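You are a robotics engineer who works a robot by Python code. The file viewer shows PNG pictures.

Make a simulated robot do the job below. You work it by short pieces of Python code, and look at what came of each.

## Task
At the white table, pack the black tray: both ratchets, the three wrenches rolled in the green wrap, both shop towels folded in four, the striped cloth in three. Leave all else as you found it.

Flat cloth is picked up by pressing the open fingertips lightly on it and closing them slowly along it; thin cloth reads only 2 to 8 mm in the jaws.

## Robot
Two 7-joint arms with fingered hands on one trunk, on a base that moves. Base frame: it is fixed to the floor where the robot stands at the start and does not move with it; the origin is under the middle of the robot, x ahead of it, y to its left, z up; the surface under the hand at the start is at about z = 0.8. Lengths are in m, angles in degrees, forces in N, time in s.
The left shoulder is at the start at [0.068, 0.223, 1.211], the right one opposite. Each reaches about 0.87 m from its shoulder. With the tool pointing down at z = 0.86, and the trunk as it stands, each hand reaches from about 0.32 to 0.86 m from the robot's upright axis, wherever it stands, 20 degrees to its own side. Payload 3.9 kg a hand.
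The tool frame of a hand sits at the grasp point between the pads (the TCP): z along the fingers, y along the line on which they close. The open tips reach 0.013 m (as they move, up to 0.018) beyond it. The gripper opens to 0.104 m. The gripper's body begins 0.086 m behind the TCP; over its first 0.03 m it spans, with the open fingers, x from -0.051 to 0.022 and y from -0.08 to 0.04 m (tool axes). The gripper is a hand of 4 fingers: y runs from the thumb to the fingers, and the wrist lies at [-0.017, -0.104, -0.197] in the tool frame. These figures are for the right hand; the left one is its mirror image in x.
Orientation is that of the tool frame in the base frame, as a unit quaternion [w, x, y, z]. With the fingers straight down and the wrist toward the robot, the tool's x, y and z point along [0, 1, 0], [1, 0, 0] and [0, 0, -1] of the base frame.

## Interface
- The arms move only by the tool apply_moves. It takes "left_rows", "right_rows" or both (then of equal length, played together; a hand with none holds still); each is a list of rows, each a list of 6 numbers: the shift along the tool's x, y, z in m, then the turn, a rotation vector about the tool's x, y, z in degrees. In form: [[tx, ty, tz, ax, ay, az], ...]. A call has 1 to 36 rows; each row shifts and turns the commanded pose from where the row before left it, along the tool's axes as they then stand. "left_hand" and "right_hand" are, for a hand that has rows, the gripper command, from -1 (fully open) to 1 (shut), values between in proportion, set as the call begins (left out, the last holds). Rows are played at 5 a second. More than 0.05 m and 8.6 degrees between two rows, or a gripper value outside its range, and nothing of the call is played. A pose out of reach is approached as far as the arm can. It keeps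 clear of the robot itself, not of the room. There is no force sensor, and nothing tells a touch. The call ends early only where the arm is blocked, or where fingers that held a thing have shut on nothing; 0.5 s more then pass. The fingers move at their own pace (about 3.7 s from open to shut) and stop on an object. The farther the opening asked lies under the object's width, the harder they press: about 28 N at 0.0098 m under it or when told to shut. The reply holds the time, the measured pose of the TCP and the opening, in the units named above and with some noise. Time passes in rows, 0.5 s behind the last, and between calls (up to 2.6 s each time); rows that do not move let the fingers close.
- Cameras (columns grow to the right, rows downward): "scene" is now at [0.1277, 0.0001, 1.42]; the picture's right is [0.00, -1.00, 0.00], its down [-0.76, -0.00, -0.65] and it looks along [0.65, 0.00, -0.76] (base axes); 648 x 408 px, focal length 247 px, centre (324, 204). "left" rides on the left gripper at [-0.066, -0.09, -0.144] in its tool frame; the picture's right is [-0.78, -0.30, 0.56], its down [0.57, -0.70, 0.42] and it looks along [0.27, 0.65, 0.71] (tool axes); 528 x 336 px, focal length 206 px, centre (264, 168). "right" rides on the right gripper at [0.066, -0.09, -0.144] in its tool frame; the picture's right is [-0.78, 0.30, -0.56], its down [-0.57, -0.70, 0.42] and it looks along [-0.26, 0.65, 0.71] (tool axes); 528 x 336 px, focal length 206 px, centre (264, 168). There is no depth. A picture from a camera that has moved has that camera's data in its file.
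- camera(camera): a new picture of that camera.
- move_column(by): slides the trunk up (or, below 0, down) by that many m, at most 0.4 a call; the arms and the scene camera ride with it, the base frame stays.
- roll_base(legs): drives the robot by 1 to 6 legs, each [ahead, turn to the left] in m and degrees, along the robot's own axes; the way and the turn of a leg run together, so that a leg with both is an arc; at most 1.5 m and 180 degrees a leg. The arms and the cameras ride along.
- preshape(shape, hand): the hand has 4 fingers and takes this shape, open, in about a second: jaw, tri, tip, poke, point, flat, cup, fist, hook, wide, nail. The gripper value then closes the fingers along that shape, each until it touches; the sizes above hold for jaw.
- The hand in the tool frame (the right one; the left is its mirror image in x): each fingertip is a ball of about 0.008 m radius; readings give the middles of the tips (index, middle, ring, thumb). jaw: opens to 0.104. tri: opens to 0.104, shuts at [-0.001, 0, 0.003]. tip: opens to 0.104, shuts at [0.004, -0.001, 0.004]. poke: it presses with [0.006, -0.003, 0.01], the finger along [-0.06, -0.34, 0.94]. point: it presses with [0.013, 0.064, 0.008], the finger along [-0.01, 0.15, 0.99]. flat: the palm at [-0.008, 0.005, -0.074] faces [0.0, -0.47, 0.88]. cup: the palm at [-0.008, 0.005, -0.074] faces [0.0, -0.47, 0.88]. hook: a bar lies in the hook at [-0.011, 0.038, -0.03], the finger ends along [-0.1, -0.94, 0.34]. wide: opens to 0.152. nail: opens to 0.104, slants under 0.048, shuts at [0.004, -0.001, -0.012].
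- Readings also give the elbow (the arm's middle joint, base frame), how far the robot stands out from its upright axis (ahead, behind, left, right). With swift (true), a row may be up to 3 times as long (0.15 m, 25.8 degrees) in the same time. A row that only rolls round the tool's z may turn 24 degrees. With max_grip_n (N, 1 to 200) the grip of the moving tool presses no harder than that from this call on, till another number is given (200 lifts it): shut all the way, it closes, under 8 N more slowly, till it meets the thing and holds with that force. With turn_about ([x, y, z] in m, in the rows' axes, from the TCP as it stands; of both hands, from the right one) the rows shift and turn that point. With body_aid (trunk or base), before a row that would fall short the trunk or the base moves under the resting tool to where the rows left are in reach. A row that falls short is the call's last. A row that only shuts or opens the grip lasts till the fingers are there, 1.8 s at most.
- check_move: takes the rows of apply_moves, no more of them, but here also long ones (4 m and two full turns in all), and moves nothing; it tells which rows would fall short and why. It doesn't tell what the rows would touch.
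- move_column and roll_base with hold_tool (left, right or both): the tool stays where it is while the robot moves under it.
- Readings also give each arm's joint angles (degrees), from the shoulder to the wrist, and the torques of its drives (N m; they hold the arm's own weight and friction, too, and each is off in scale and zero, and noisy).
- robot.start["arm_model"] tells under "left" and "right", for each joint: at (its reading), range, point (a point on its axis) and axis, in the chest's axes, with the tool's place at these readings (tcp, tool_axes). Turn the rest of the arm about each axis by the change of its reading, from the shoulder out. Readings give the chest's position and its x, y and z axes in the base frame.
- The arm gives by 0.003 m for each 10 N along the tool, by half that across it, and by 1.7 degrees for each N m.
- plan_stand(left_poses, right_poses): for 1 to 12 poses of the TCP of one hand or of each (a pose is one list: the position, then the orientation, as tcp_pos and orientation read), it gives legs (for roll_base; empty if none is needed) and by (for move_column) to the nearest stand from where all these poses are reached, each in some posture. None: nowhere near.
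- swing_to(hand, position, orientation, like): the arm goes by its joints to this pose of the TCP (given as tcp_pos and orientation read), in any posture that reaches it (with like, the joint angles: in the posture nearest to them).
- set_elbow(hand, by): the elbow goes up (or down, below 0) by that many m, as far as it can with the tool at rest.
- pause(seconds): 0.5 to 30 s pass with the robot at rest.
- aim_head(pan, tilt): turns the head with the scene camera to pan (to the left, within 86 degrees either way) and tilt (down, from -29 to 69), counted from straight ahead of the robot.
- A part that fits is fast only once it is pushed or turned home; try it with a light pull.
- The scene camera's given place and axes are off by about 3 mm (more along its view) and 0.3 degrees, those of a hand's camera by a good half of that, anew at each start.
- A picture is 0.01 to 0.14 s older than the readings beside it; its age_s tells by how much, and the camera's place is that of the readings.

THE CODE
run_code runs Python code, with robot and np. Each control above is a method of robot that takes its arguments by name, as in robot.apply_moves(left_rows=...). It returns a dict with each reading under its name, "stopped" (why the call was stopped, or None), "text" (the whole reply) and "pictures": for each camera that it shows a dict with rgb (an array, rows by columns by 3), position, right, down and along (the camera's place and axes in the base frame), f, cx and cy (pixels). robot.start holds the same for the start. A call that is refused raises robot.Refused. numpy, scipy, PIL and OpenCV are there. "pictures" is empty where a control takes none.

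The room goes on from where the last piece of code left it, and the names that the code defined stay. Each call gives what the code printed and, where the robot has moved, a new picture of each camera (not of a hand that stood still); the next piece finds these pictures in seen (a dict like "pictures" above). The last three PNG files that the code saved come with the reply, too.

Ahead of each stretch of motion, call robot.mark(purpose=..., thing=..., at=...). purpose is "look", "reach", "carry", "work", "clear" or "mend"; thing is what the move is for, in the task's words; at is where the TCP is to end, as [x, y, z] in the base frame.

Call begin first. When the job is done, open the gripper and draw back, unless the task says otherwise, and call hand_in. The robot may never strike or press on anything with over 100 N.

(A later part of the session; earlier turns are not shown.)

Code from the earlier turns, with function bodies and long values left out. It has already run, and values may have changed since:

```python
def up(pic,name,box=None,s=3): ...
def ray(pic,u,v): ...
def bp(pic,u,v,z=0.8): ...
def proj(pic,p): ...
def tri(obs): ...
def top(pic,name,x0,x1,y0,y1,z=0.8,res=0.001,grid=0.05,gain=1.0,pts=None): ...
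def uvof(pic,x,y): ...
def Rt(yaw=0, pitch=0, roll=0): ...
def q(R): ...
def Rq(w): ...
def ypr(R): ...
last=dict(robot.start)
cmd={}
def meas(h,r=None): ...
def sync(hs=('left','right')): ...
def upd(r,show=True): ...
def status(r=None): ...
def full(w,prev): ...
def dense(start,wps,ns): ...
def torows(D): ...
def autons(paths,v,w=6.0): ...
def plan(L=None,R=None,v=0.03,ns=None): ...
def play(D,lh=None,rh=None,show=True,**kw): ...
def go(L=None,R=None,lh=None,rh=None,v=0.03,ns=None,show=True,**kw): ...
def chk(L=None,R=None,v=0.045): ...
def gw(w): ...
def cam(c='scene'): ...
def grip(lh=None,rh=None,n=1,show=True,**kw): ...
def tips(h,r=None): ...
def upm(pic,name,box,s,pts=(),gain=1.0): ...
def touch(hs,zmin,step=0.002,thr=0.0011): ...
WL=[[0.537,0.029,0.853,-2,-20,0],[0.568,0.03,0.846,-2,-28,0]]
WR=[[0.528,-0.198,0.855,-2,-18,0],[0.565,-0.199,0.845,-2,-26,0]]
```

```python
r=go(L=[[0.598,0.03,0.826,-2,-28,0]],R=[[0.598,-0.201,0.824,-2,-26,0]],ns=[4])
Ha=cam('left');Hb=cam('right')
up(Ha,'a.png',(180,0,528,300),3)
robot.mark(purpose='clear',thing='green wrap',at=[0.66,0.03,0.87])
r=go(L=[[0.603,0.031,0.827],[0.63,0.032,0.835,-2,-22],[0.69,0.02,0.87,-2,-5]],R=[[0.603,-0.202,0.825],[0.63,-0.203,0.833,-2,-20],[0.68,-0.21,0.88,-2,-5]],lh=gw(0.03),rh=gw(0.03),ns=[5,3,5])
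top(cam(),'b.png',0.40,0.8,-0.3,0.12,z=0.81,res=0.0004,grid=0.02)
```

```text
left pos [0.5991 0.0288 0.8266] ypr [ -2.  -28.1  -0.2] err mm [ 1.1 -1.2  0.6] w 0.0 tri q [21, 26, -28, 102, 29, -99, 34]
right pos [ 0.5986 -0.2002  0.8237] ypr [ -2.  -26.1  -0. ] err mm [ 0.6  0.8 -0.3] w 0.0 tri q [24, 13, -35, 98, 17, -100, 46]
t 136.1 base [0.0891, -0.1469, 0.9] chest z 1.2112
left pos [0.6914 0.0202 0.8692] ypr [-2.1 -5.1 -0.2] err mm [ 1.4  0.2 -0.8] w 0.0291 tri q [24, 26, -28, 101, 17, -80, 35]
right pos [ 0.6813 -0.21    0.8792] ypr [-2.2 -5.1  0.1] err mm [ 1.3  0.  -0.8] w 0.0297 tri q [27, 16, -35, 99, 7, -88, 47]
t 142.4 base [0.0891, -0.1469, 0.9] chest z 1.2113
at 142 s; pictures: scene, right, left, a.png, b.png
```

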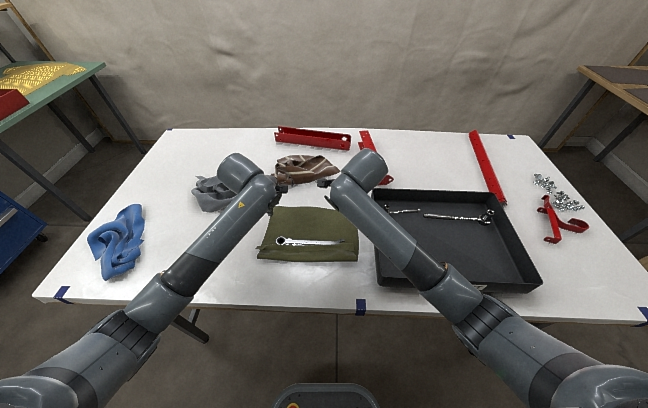

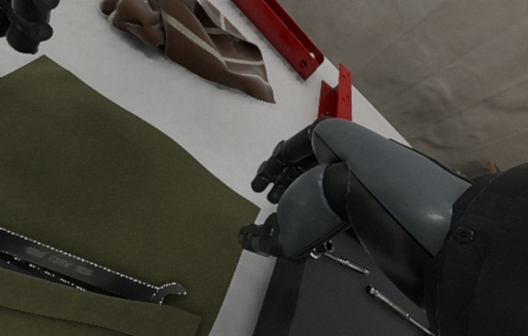

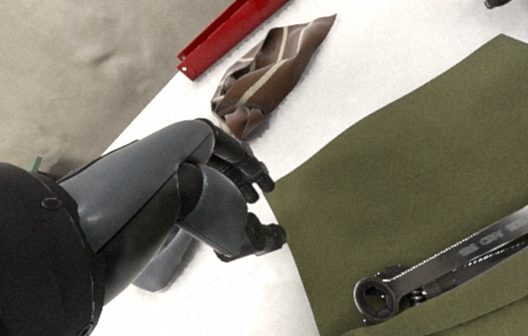

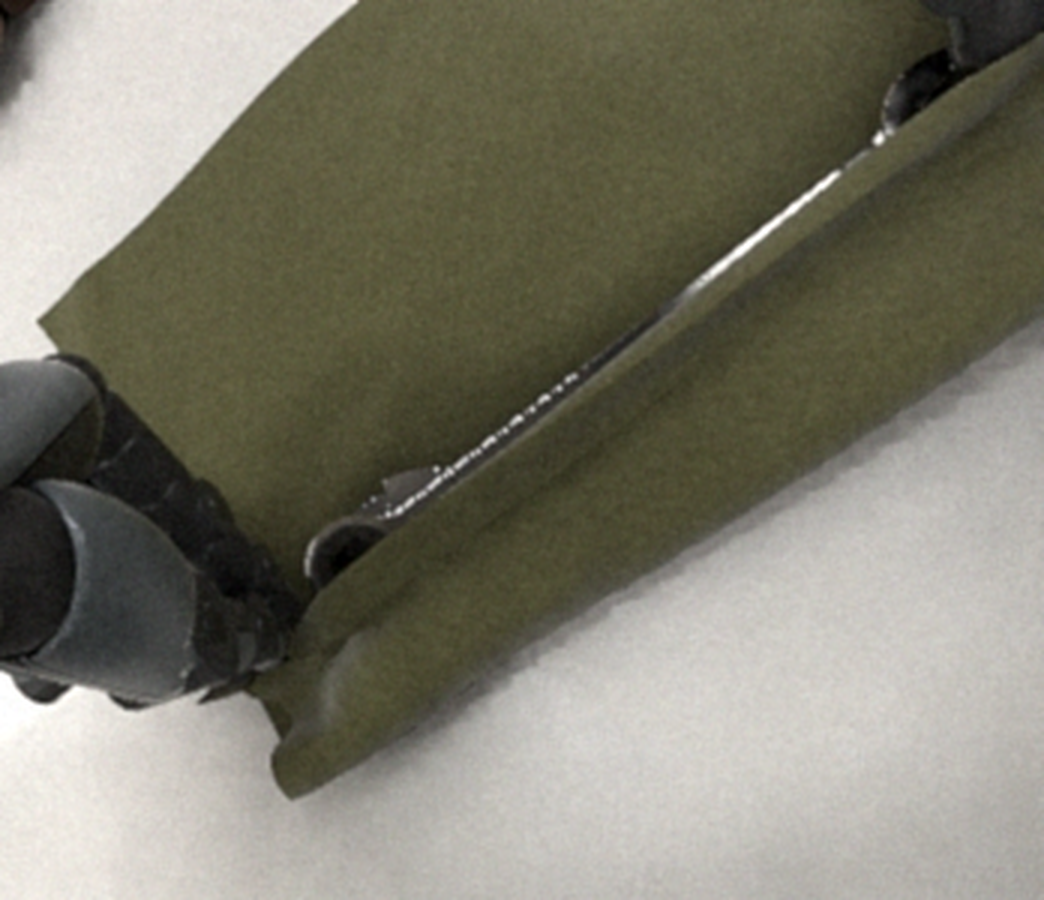

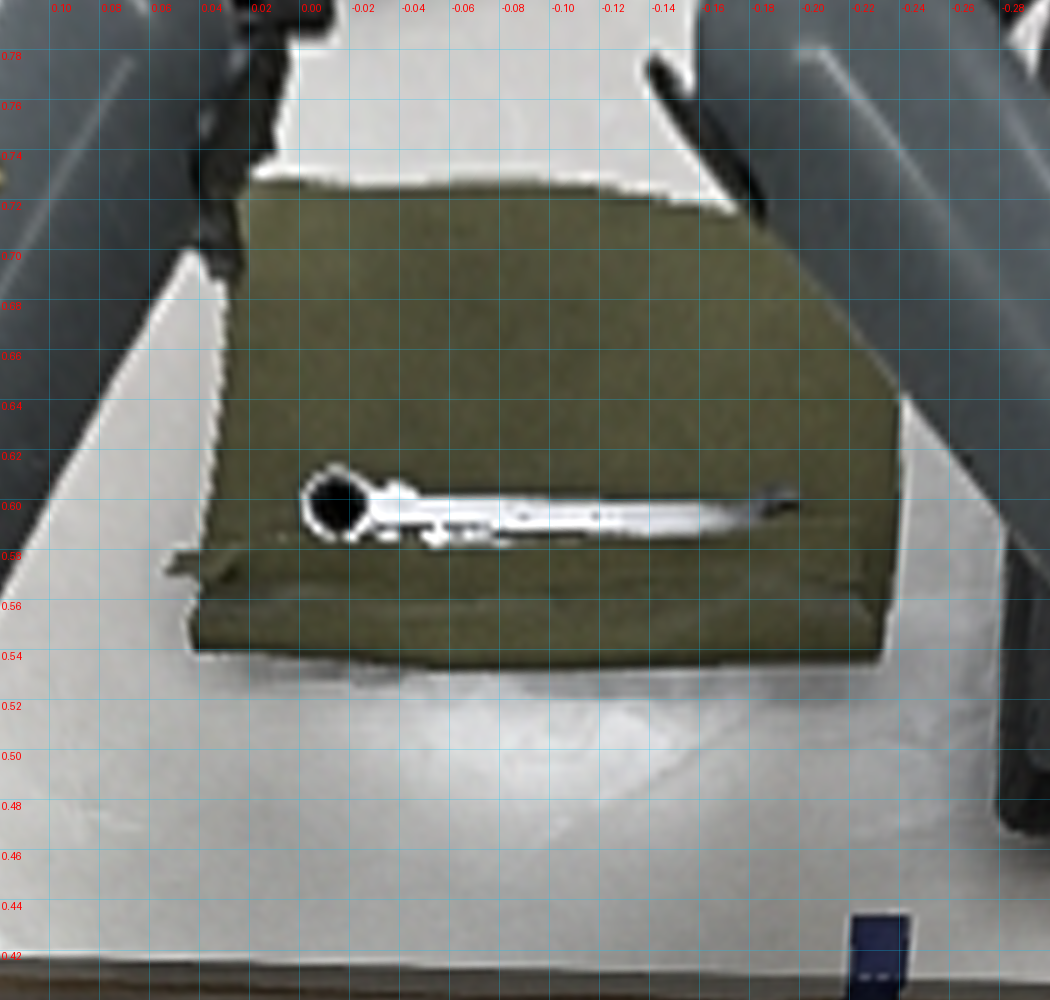

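```python
upm(seen['scene'],'a.png',(245,195,375,275),10,[],1.5)
upm(seen['left'],'b.png',(280,170,528,336),5,[],1.3)
upm(seen['right'],'c.png',(0,190,260,336),5,[],1.8)
```

```text
at 142 s; pictures: a.png, b.png, c.png
```

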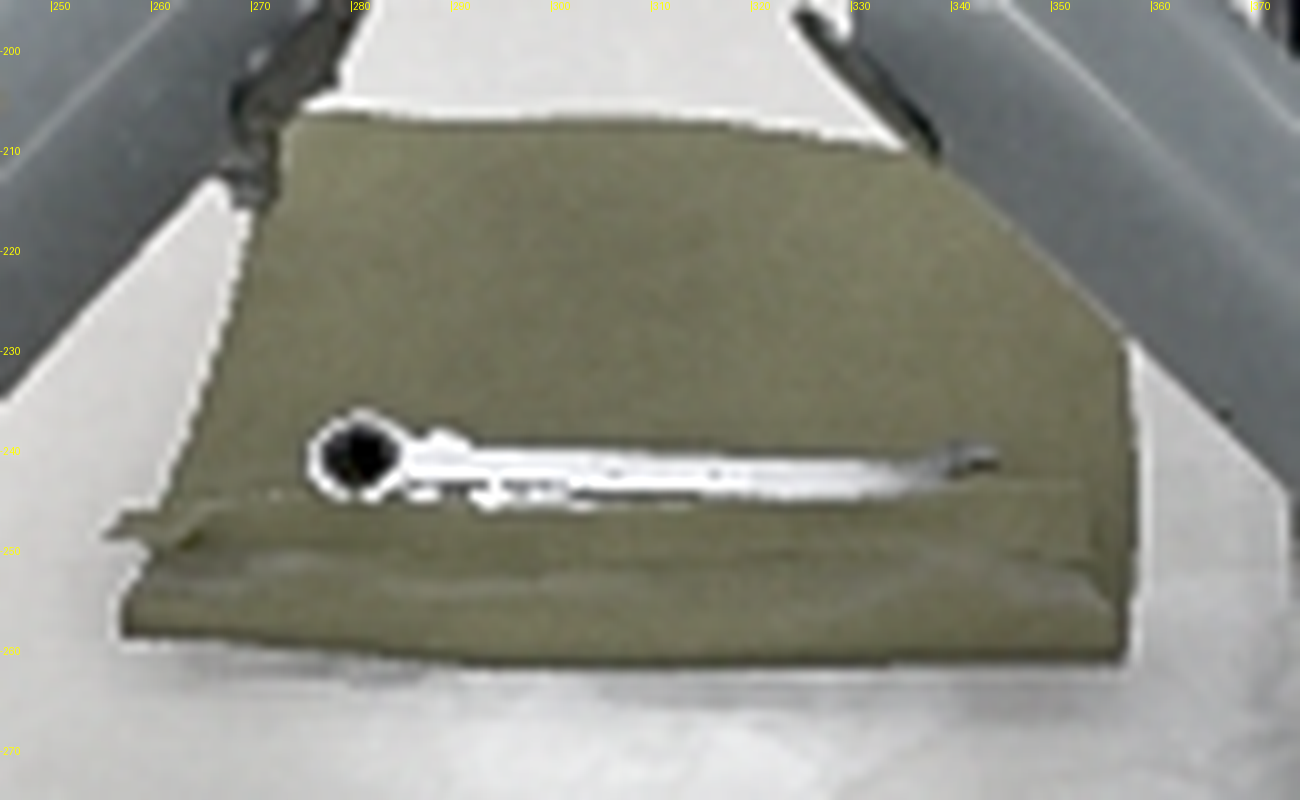

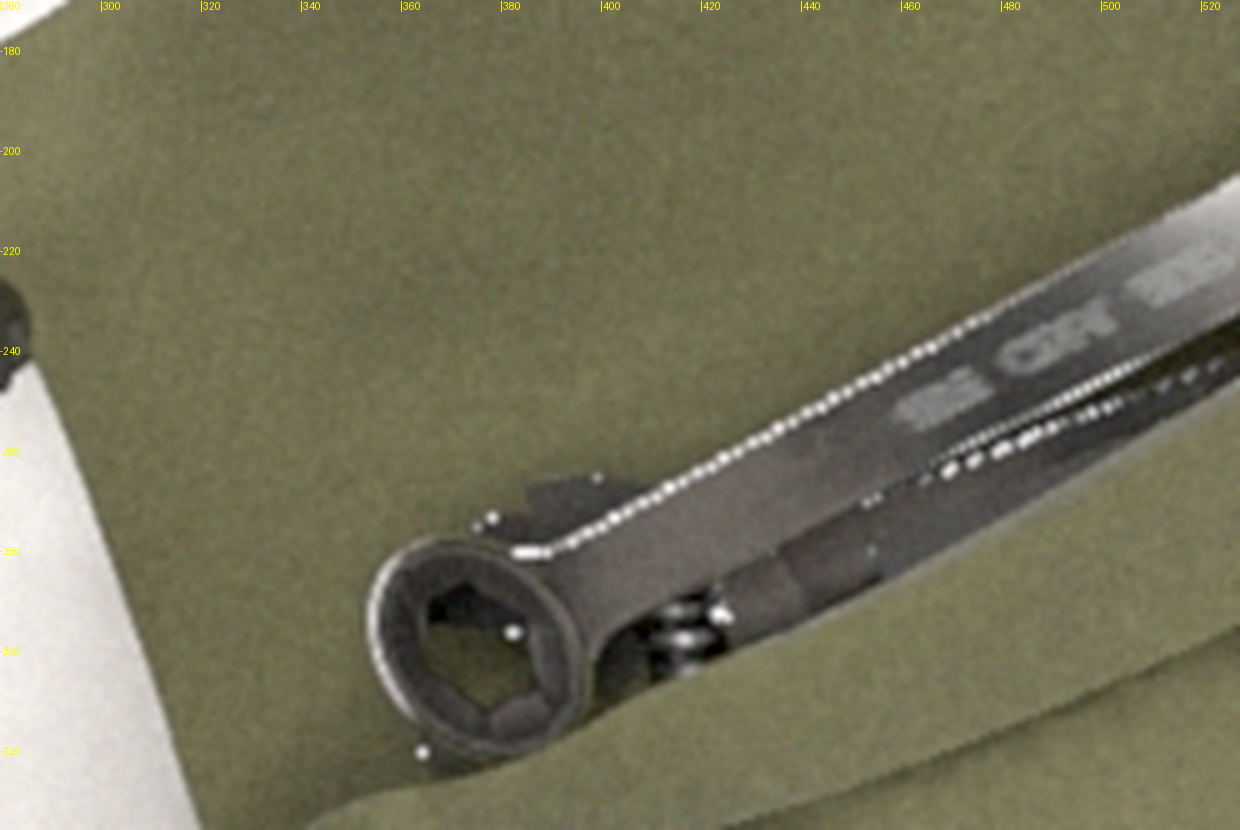

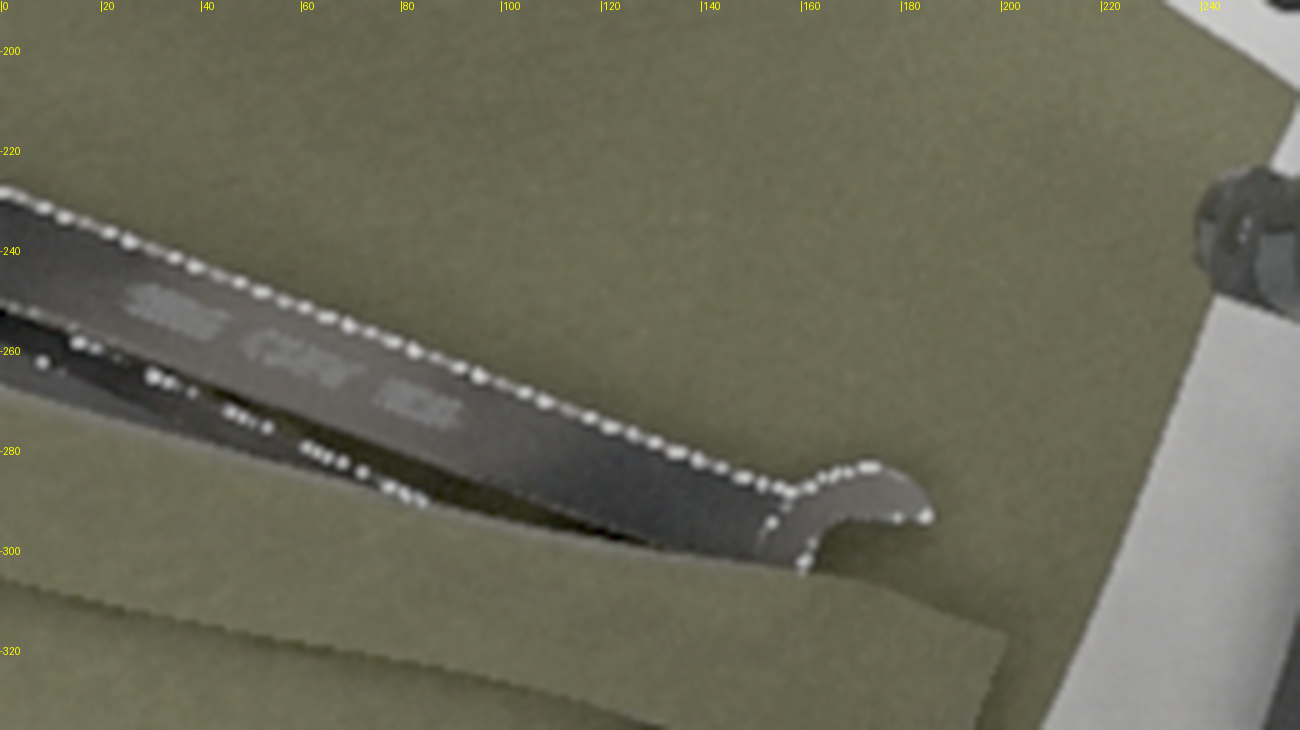

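```python
top(seen['left'],'a.png',0.56,0.78,-0.28,0.08,z=0.804,res=0.0003,grid=0.01)
top(seen['right'],'b.png',0.56,0.78,-0.28,0.08,z=0.80,res=0.0003,grid=0.01,gain=1.4)
```

```text
at 142 s; pictures: a.png, b.png
```

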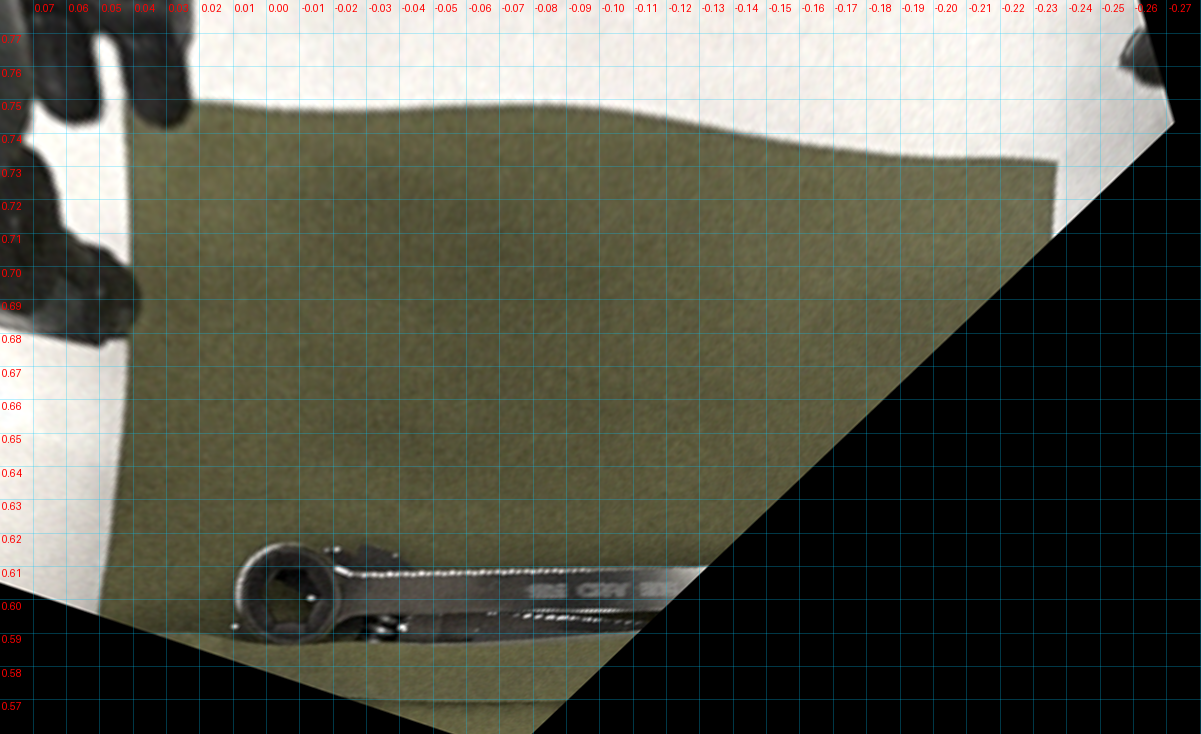

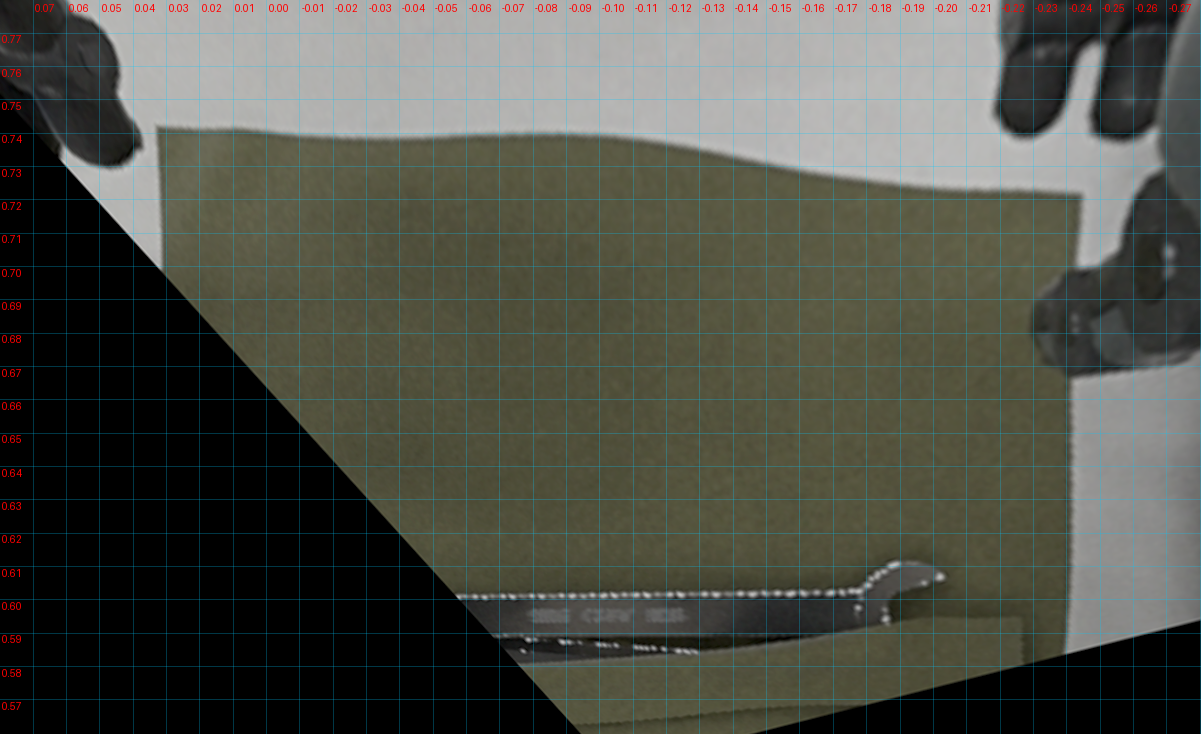

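```python
robot.mark(purpose='reach',thing='green wrap',at=[0.73,0.017,0.814])
r=go(L=[[0.729,0.017,0.835,-3,2,0],[0.7295,0.017,0.8145]],R=[[0.703,-0.219,0.833,-3,2,0],[0.703,-0.219,0.811]],lh=gw(0.016),rh=gw(0.016),ns=[4,4])
hs=[h for h in ('left','right') if meas(h)[2]-cmd[h][2]<0.0012]
if hs: touch(hs,0.806,step=0.0015,thr=0.0012)
print(tips('left'),tips('right'))
robot.mark(purpose='work',thing='green wrap',at=[0.51,0.017,0.83])
l,rr=cmd['left'].copy(),cmd['right'].copy()
r=go(L=[[l[0]-0.007],[l[0]-0.0075]],R=[[rr[0]-0.007],[rr[0]-0.0075]],lh=1,rh=1,ns=[3,2])
print(last['left_fingertips'],last['right_fingertips'])
r=go(L=[[0.705,0.017,0.85,-3,5]],R=[[0.683,-0.219,0.846,-3,5]],ns=[4])
```

```text
left pos [0.7305 0.0169 0.8188] ypr [-3.   2.2  0.1] err mm [ 1.  -0.1  4.3] w 0.0151 tri q [24, 25, -32, 90, 11, -63, 36]
right pos [ 0.7035 -0.2184  0.8114] ypr [-2.7  2.1  0. ] err mm [0.5 0.6 0.4] w 0.0174 tri q [24, 18, -40, 90, -1, -70, 52]
t 144.5 base [0.089, -0.1469, 0.9] chest z 1.2109
right cmd z 0.8095 err 2.3 mm
[[0.74588919 0.00757544 0.81527942]
 [0.74543549 0.0274266  0.81504347]
 [0.72219015 0.04661399 0.87220909]
 [0.71348987 0.01678271 0.81567971]] [[ 0.719583   -0.21113527  0.8087793 ]
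 [ 0.71839514 -0.22990052  0.80905193]
 [ 0.69363913 -0.24791323  0.86539527]
 [ 0.68695229 -0.21721884  0.80848454]]
left pos [0.7227 0.0165 0.8183] ypr [-3.   2.4 -0. ] err mm [ 0.7 -0.5  3.8] w 0.0 tri q [22, 25, -32, 92, 11, -64, 37]
right pos [ 0.6953 -0.2184  0.8114] ypr [-2.7  2.1  0.2] err mm [-0.2  0.6  1.9] w 0.0 tri q [22, 18, -40, 92, -2, -71, 52]
t 146.5 base [0.0891, -0.1469, 0.9] chest z 1.2107
[[-0.0067, 0.003, 0.0045], [0.0118, -0.0003, 0.0038], [0.0303, -0.0068, -0.0544], [0.0016, -0.0046, 0.0032]] [[0.007, 0.0045, 0.0049], [-0.0113, 0.0025, 0.003], [-0.0305, -0.0064, -0.0549], [-0.0001, -0.0037, 0.0046]]
left pos [0.7061 0.0166 0.849 ] ypr [-3.1  4.8  0.2] err mm [ 1.1 -0.4 -1. ] w 0.0 tri q [19, 27, -31, 100, 9, -67, 38]
right pos [ 0.684  -0.2191  0.8456] ypr [-3.  5. -0.] err mm [ 1.  -0.1 -0.4] w 0.0 tri q [20, 19, -40, 100, -5, -75, 53]
t 148.3 base [0.0891, -0.1469, 0.9] chest z 1.2108
at 149 s; pictures: scene, right, left
```

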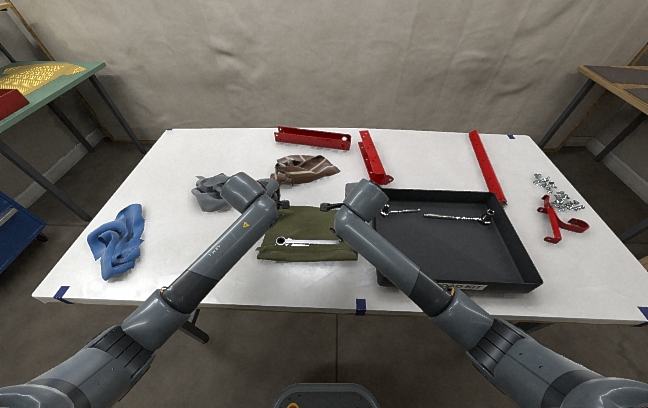

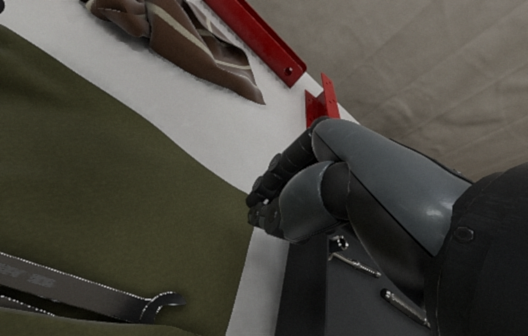

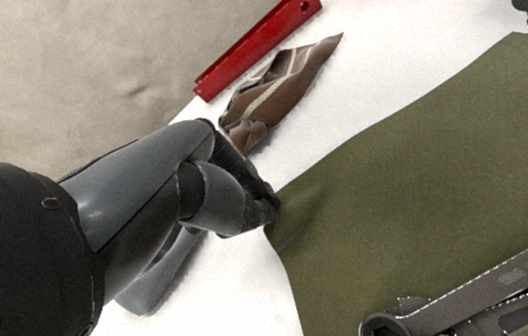

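```python
upm(seen['left'],'a.png',(200,130,400,300),6,tips('left'),1.3)
upm(seen['right'],'b.png',(150,130,350,300),6,tips('right'),1.7)
top(seen['right'],'c.png',0.56,0.78,-0.28,0.08,z=0.80,res=0.0003,grid=0.01,gain=1.4)
```

```text
at 149 s; pictures: a.png, b.png, c.png
```

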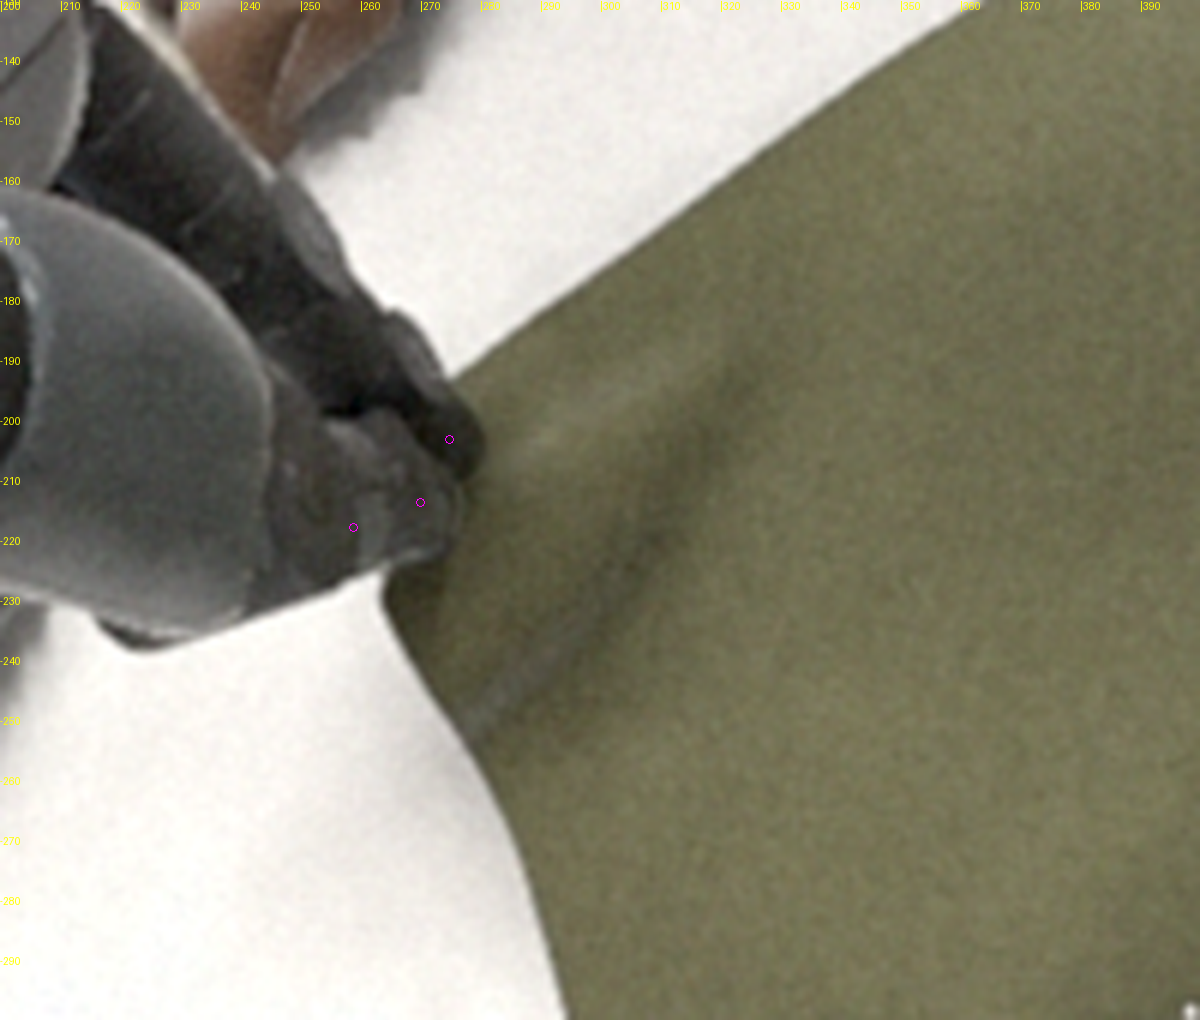

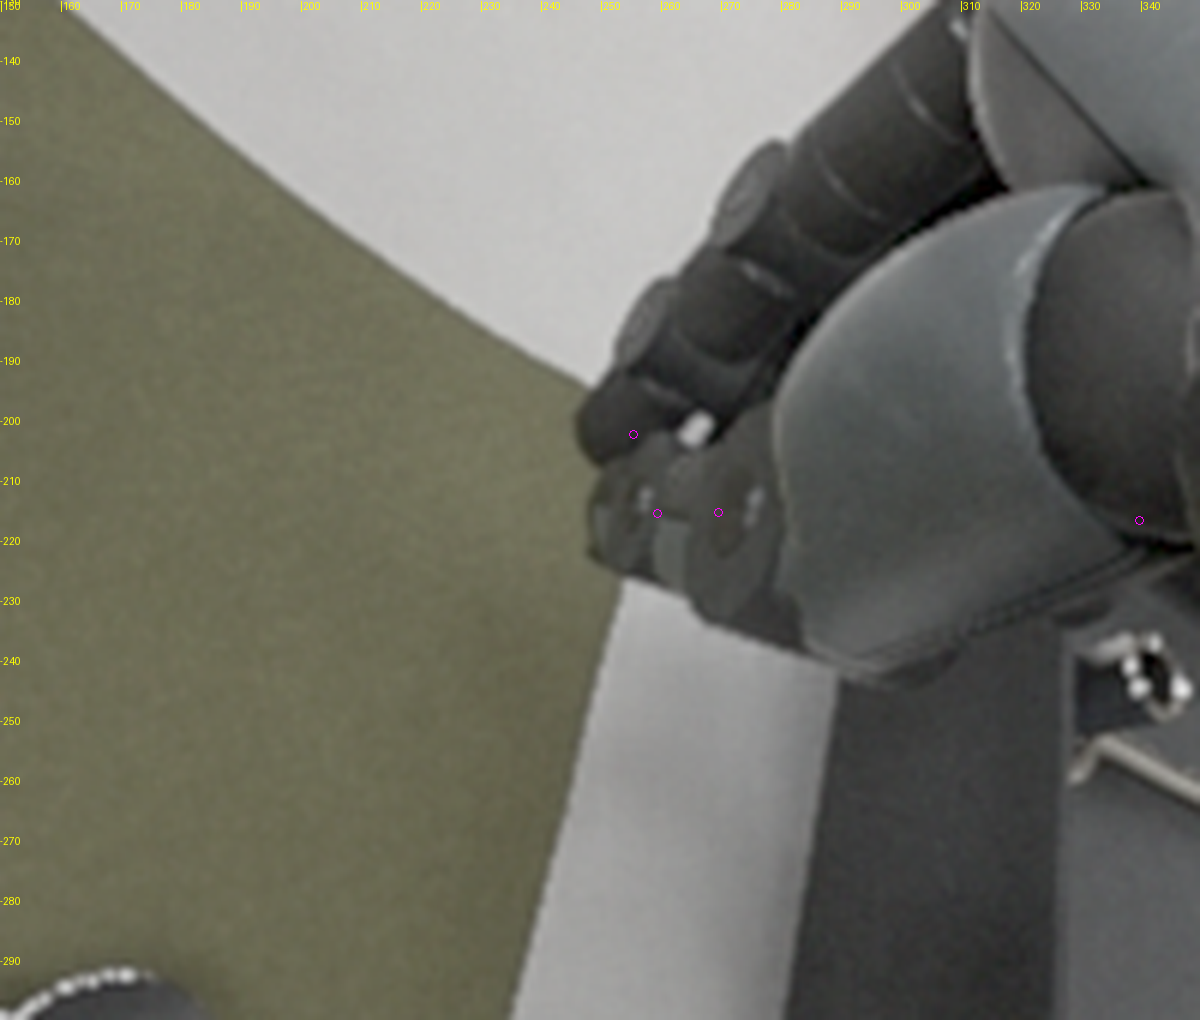

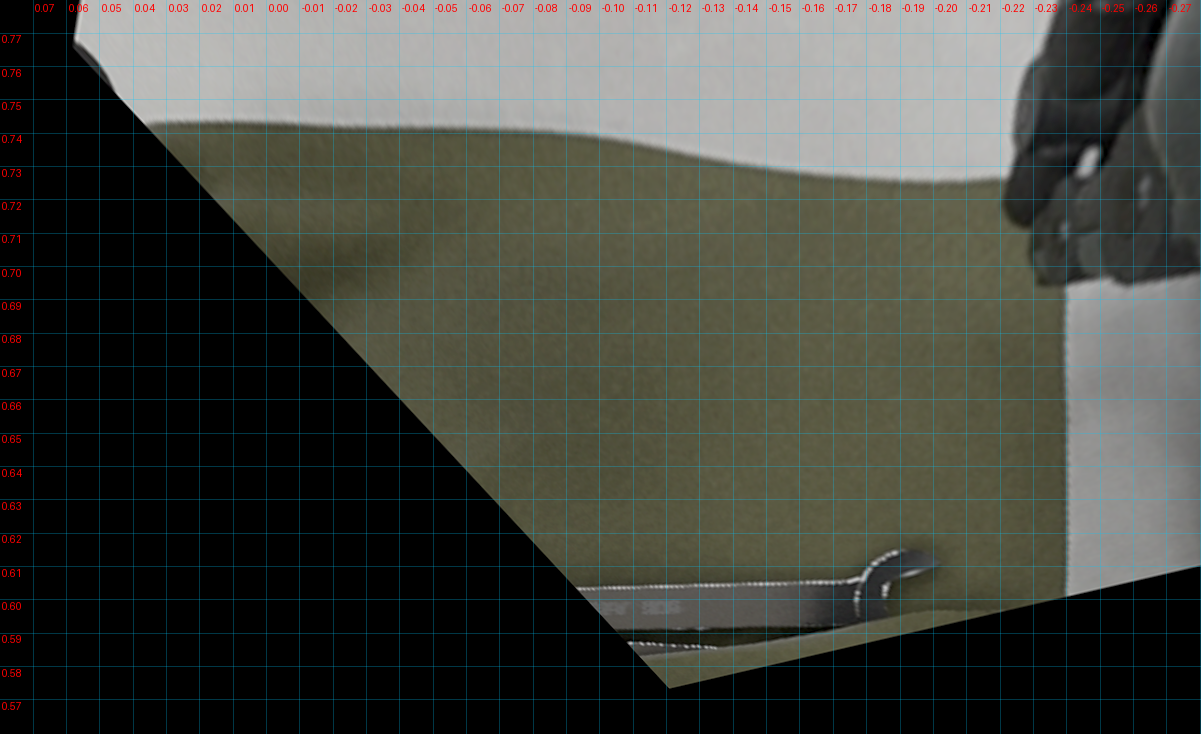

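```python
top(seen['left'],'a.png',0.56,0.78,-0.28,0.08,z=0.805,res=0.0003,grid=0.01)
upm(seen['scene'],'b.png',(245,180,375,275),10,tips('left'),1.5)
upm(seen['right'],'c.png',(0,0,130,130),8,tips('left'),1.7)
```

```text
at 149 s; pictures: a.png, b.png, c.png
```

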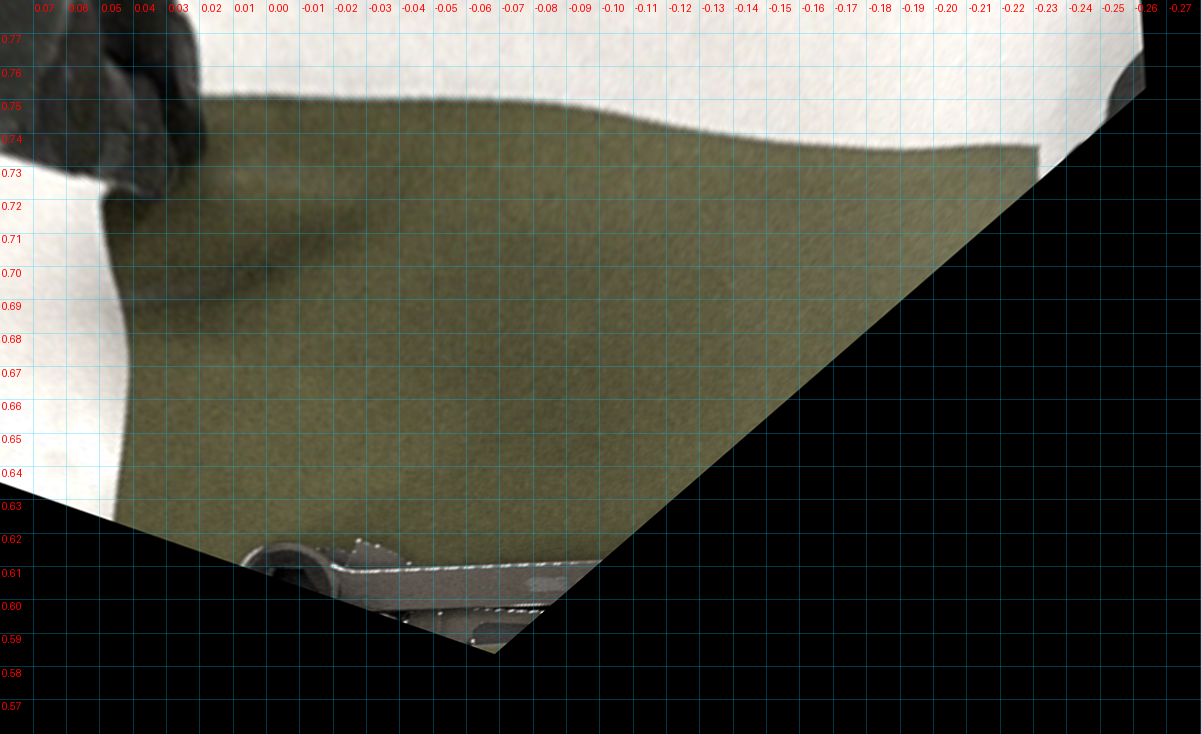

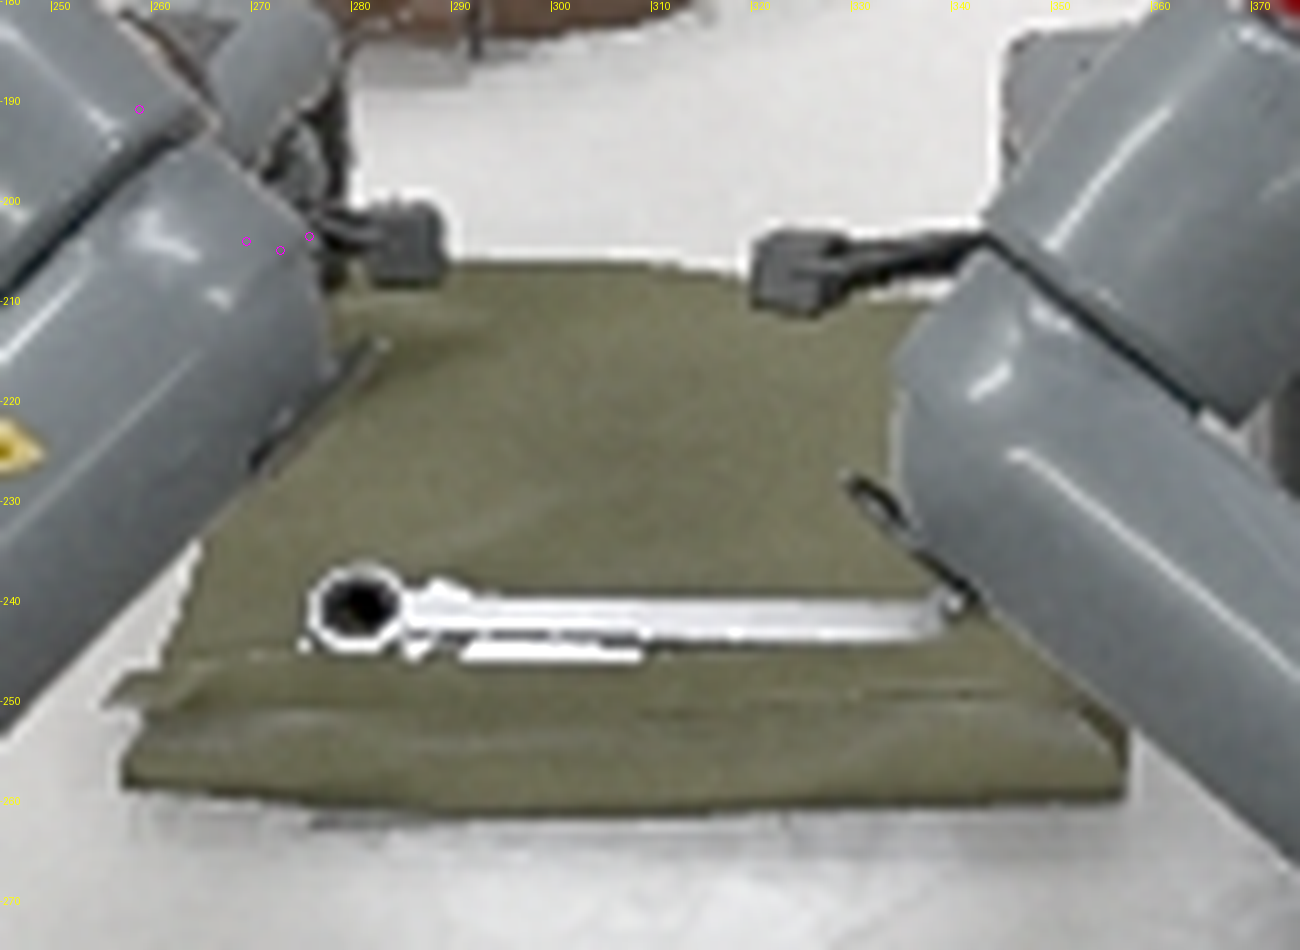

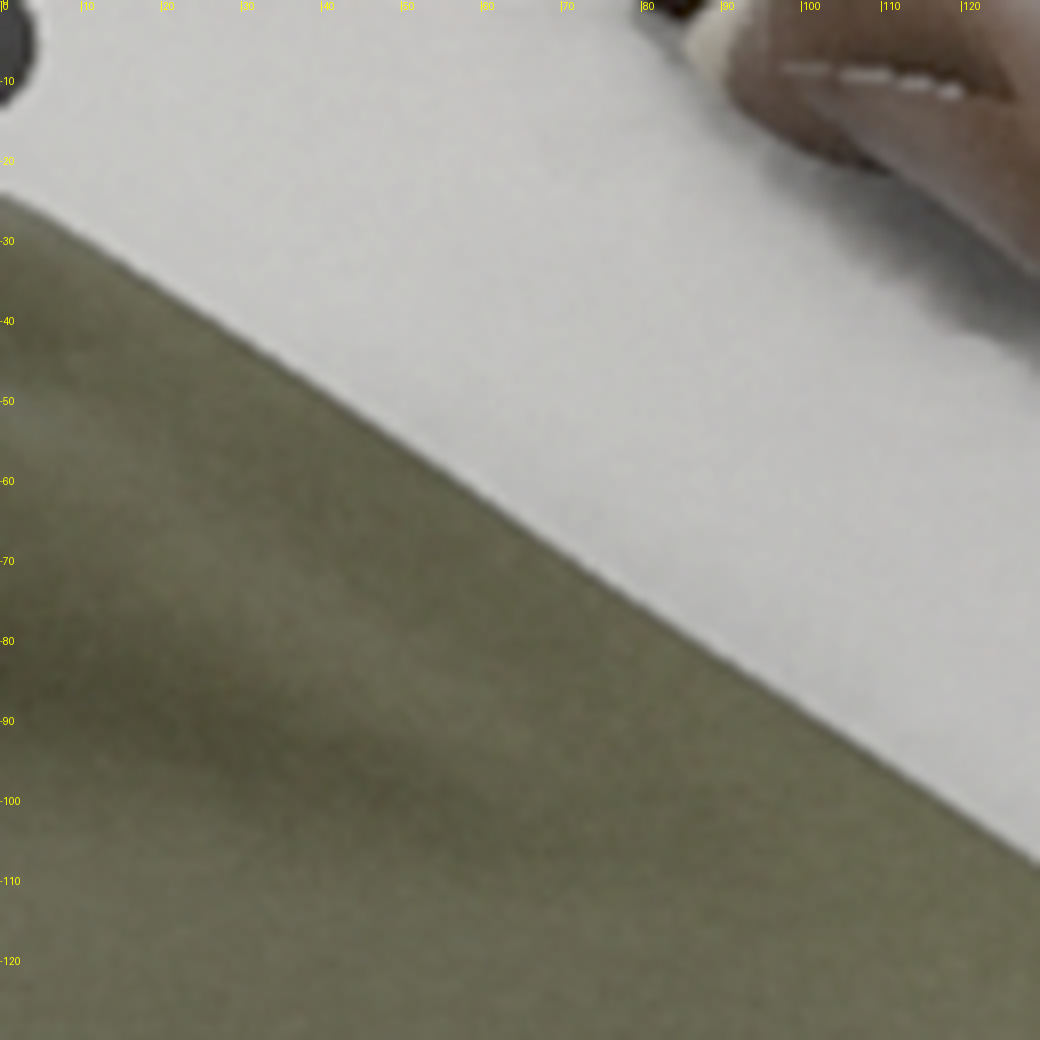

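```python
robot.mark(purpose='mend',thing='green wrap',at=[0.722,0.017,0.816])
r=go(L=[[0.722,0.017,0.833,-3,2,0],[0.7225,0.017,0.8162]],R=[[0.698,-0.217,0.828,-3,2,0],[0.698,-0.217,0.8092]],lh=gw(0.026),rh=gw(0.026),ns=[5,4])
hs=[h for h in ('left','right') if meas(h)[2]-cmd[h][2]<0.0012]
if hs: touch(hs,0.806,step=0.0015,thr=0.0012)
print(tips('left'),tips('right'))
l,rr=cmd['left'].copy(),cmd['right'].copy()
r=go(L=[[l[0]-0.011],[l[0]-0.012]],R=[[rr[0]-0.011],[rr[0]-0.012]],lh=1,rh=1,ns=[4,3])
print(last['left_fingertips'],last['right_fingertips'])
upm(cam('left'),'a.png',(200,130,400,300),6,tips('left'),1.3)
upm(cam('right'),'b.png',(150,130,350,300),6,tips('right'),1.7)
```

```text
left pos [0.7233 0.0164 0.8186] ypr [-3.   2.1  0.1] err mm [ 0.8 -0.6  2.4] w 0.0263 tri q [22, 25, -32, 91, 11, -64, 36]
right pos [ 0.6986 -0.2164  0.8114] ypr [-3.   2.2  0.3] err mm [0.6 0.6 2.2] w 0.0269 tri q [23, 17, -40, 91, -2, -71, 52]
t 151.1 base [0.0891, -0.1469, 0.9] chest z 1.2109
[[0.74417778 0.00729818 0.81557425]
 [0.74504741 0.02587802 0.81568842]
 [0.71618966 0.04646163 0.87214588]
 [0.70202213 0.01711754 0.8151147 ]] [[ 0.72066699 -0.20822865  0.80896958]
 [ 0.71942548 -0.22908514  0.80755338]
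 [ 0.68839254 -0.24578909  0.8651536 ]
 [ 0.67761461 -0.21518906  0.8088986 ]]
left pos [0.7118 0.0164 0.8189] ypr [-3.   2.2  0.1] err mm [ 1.3 -0.6  2.7] w 0.0 tri q [20, 25, -32, 94, 10, -65, 37]
right pos [ 0.6867 -0.2163  0.8114] ypr [-3.   2.3  0.4] err mm [0.7 0.7 2.2] w 0.0 tri q [21, 17, -40, 94, -3, -72, 52]
t 153.5 base [0.0891, -0.1469, 0.9] chest z 1.2107
[[-0.0072, 0.0059, 0.0046], [0.0116, 0.0032, 0.0054], [0.0305, -0.0075, -0.0555], [0.0, -0.007, 0.0044]] [[0.0071, 0.0044, 0.0048], [-0.0114, -0.0007, 0.0031], [-0.0296, -0.0067, -0.0557], [-0.0005, -0.0036, 0.0027]]
at 155 s; pictures: scene, right, left, a.png, b.png
```

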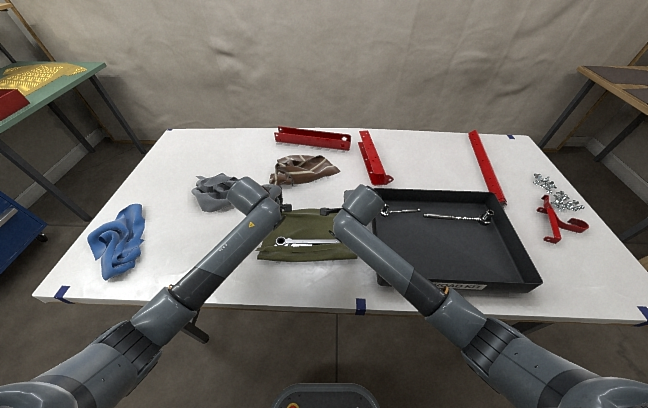

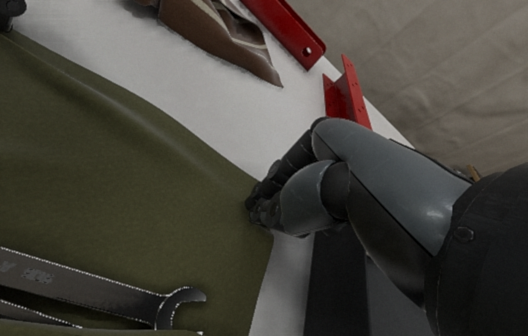

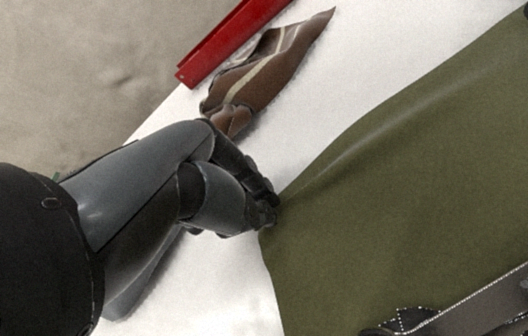

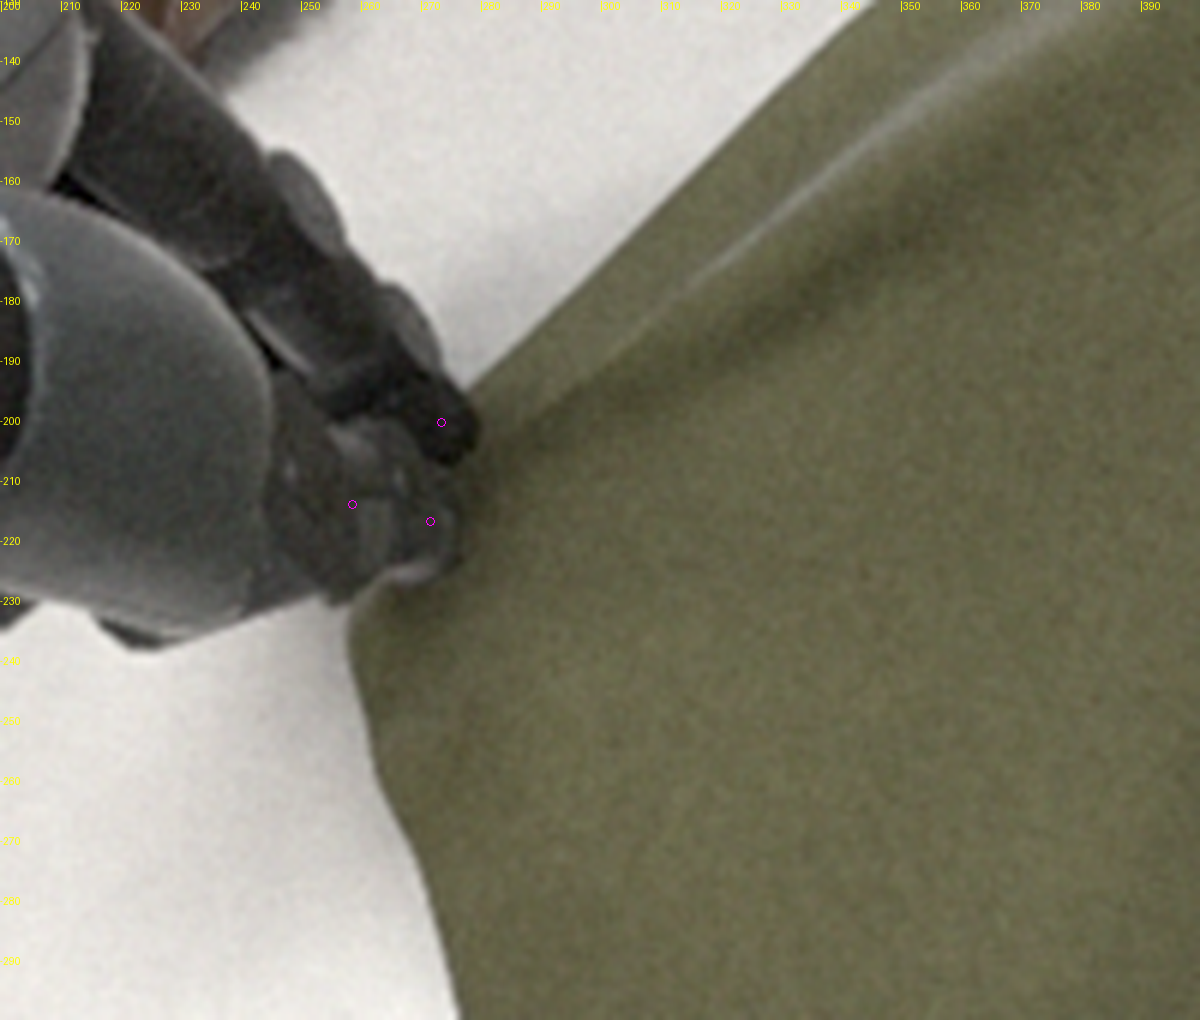

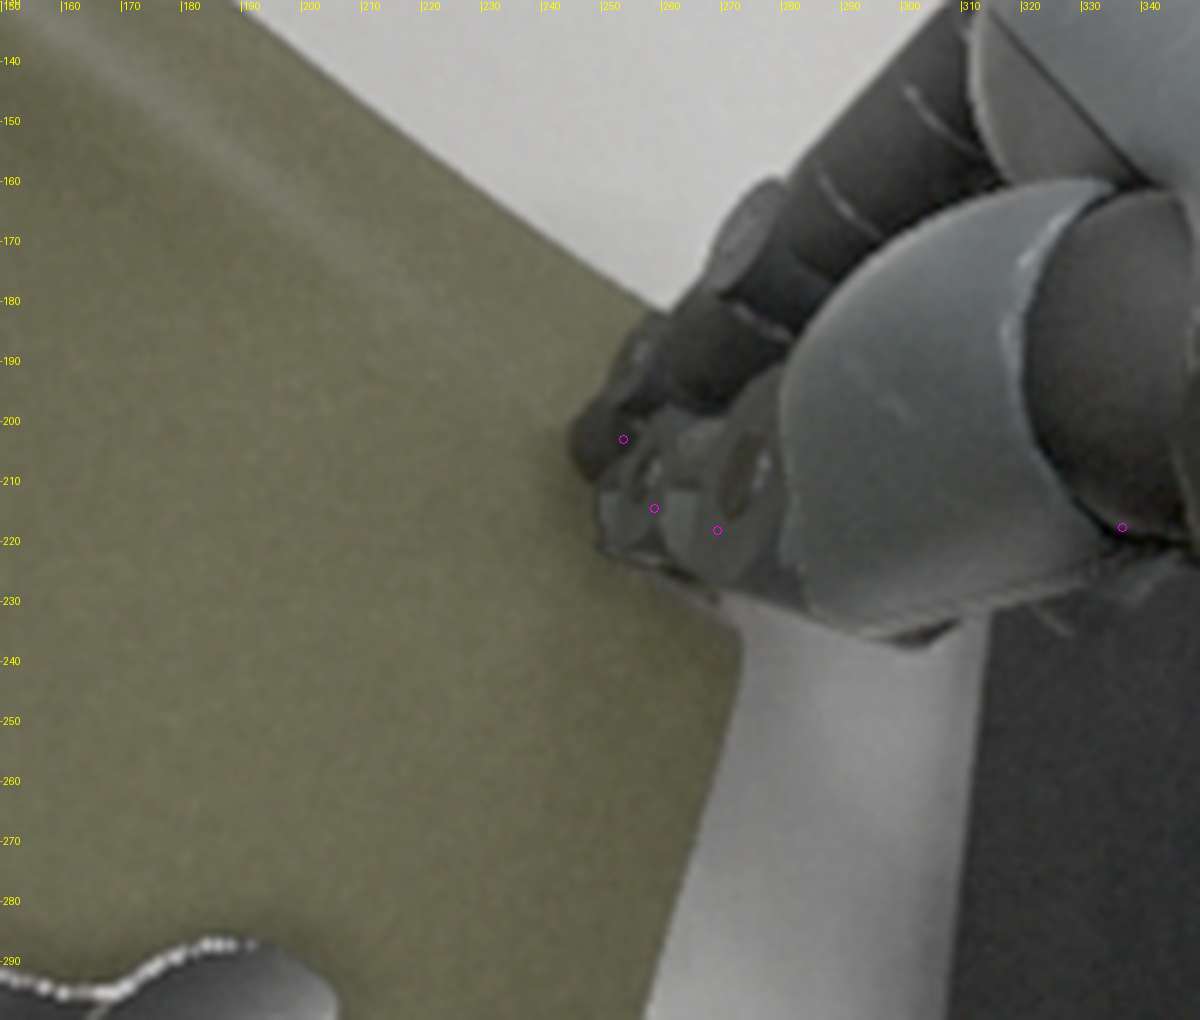

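```python
robot.mark(purpose='work',thing='green wrap',at=[0.51,0.017,0.83])
r=go(L=[[0.70,0.017,0.845,-3,4]],R=[[0.678,-0.217,0.838,-3,4]],ns=[4])
upm(cam('left'),'a.png',(200,130,400,300),6,tips('left'),1.3)
upm(cam('right'),'b.png',(150,130,350,300),6,tips('right'),1.7)
top(cam('right'),'c.png',0.56,0.78,-0.28,0.08,z=0.80,res=0.0003,grid=0.01,gain=1.4)
```

```text
left pos [0.7007 0.0166 0.8439] ypr [-3.2  3.7  0.3] err mm [ 0.7 -0.4 -1.1] w 0.0 tri q [19, 26, -31, 100, 9, -68, 37]
right pos [ 0.6792 -0.217   0.8372] ypr [-3.   3.9 -0.1] err mm [ 1.2  0.  -0.8] w 0.0 tri q [20, 19, -40, 99, -4, -75, 53]
t 156.1 base [0.0891, -0.1469, 0.9] chest z 1.2115
at 156 s; pictures: scene, right, left, a.png, b.png, c.png
```

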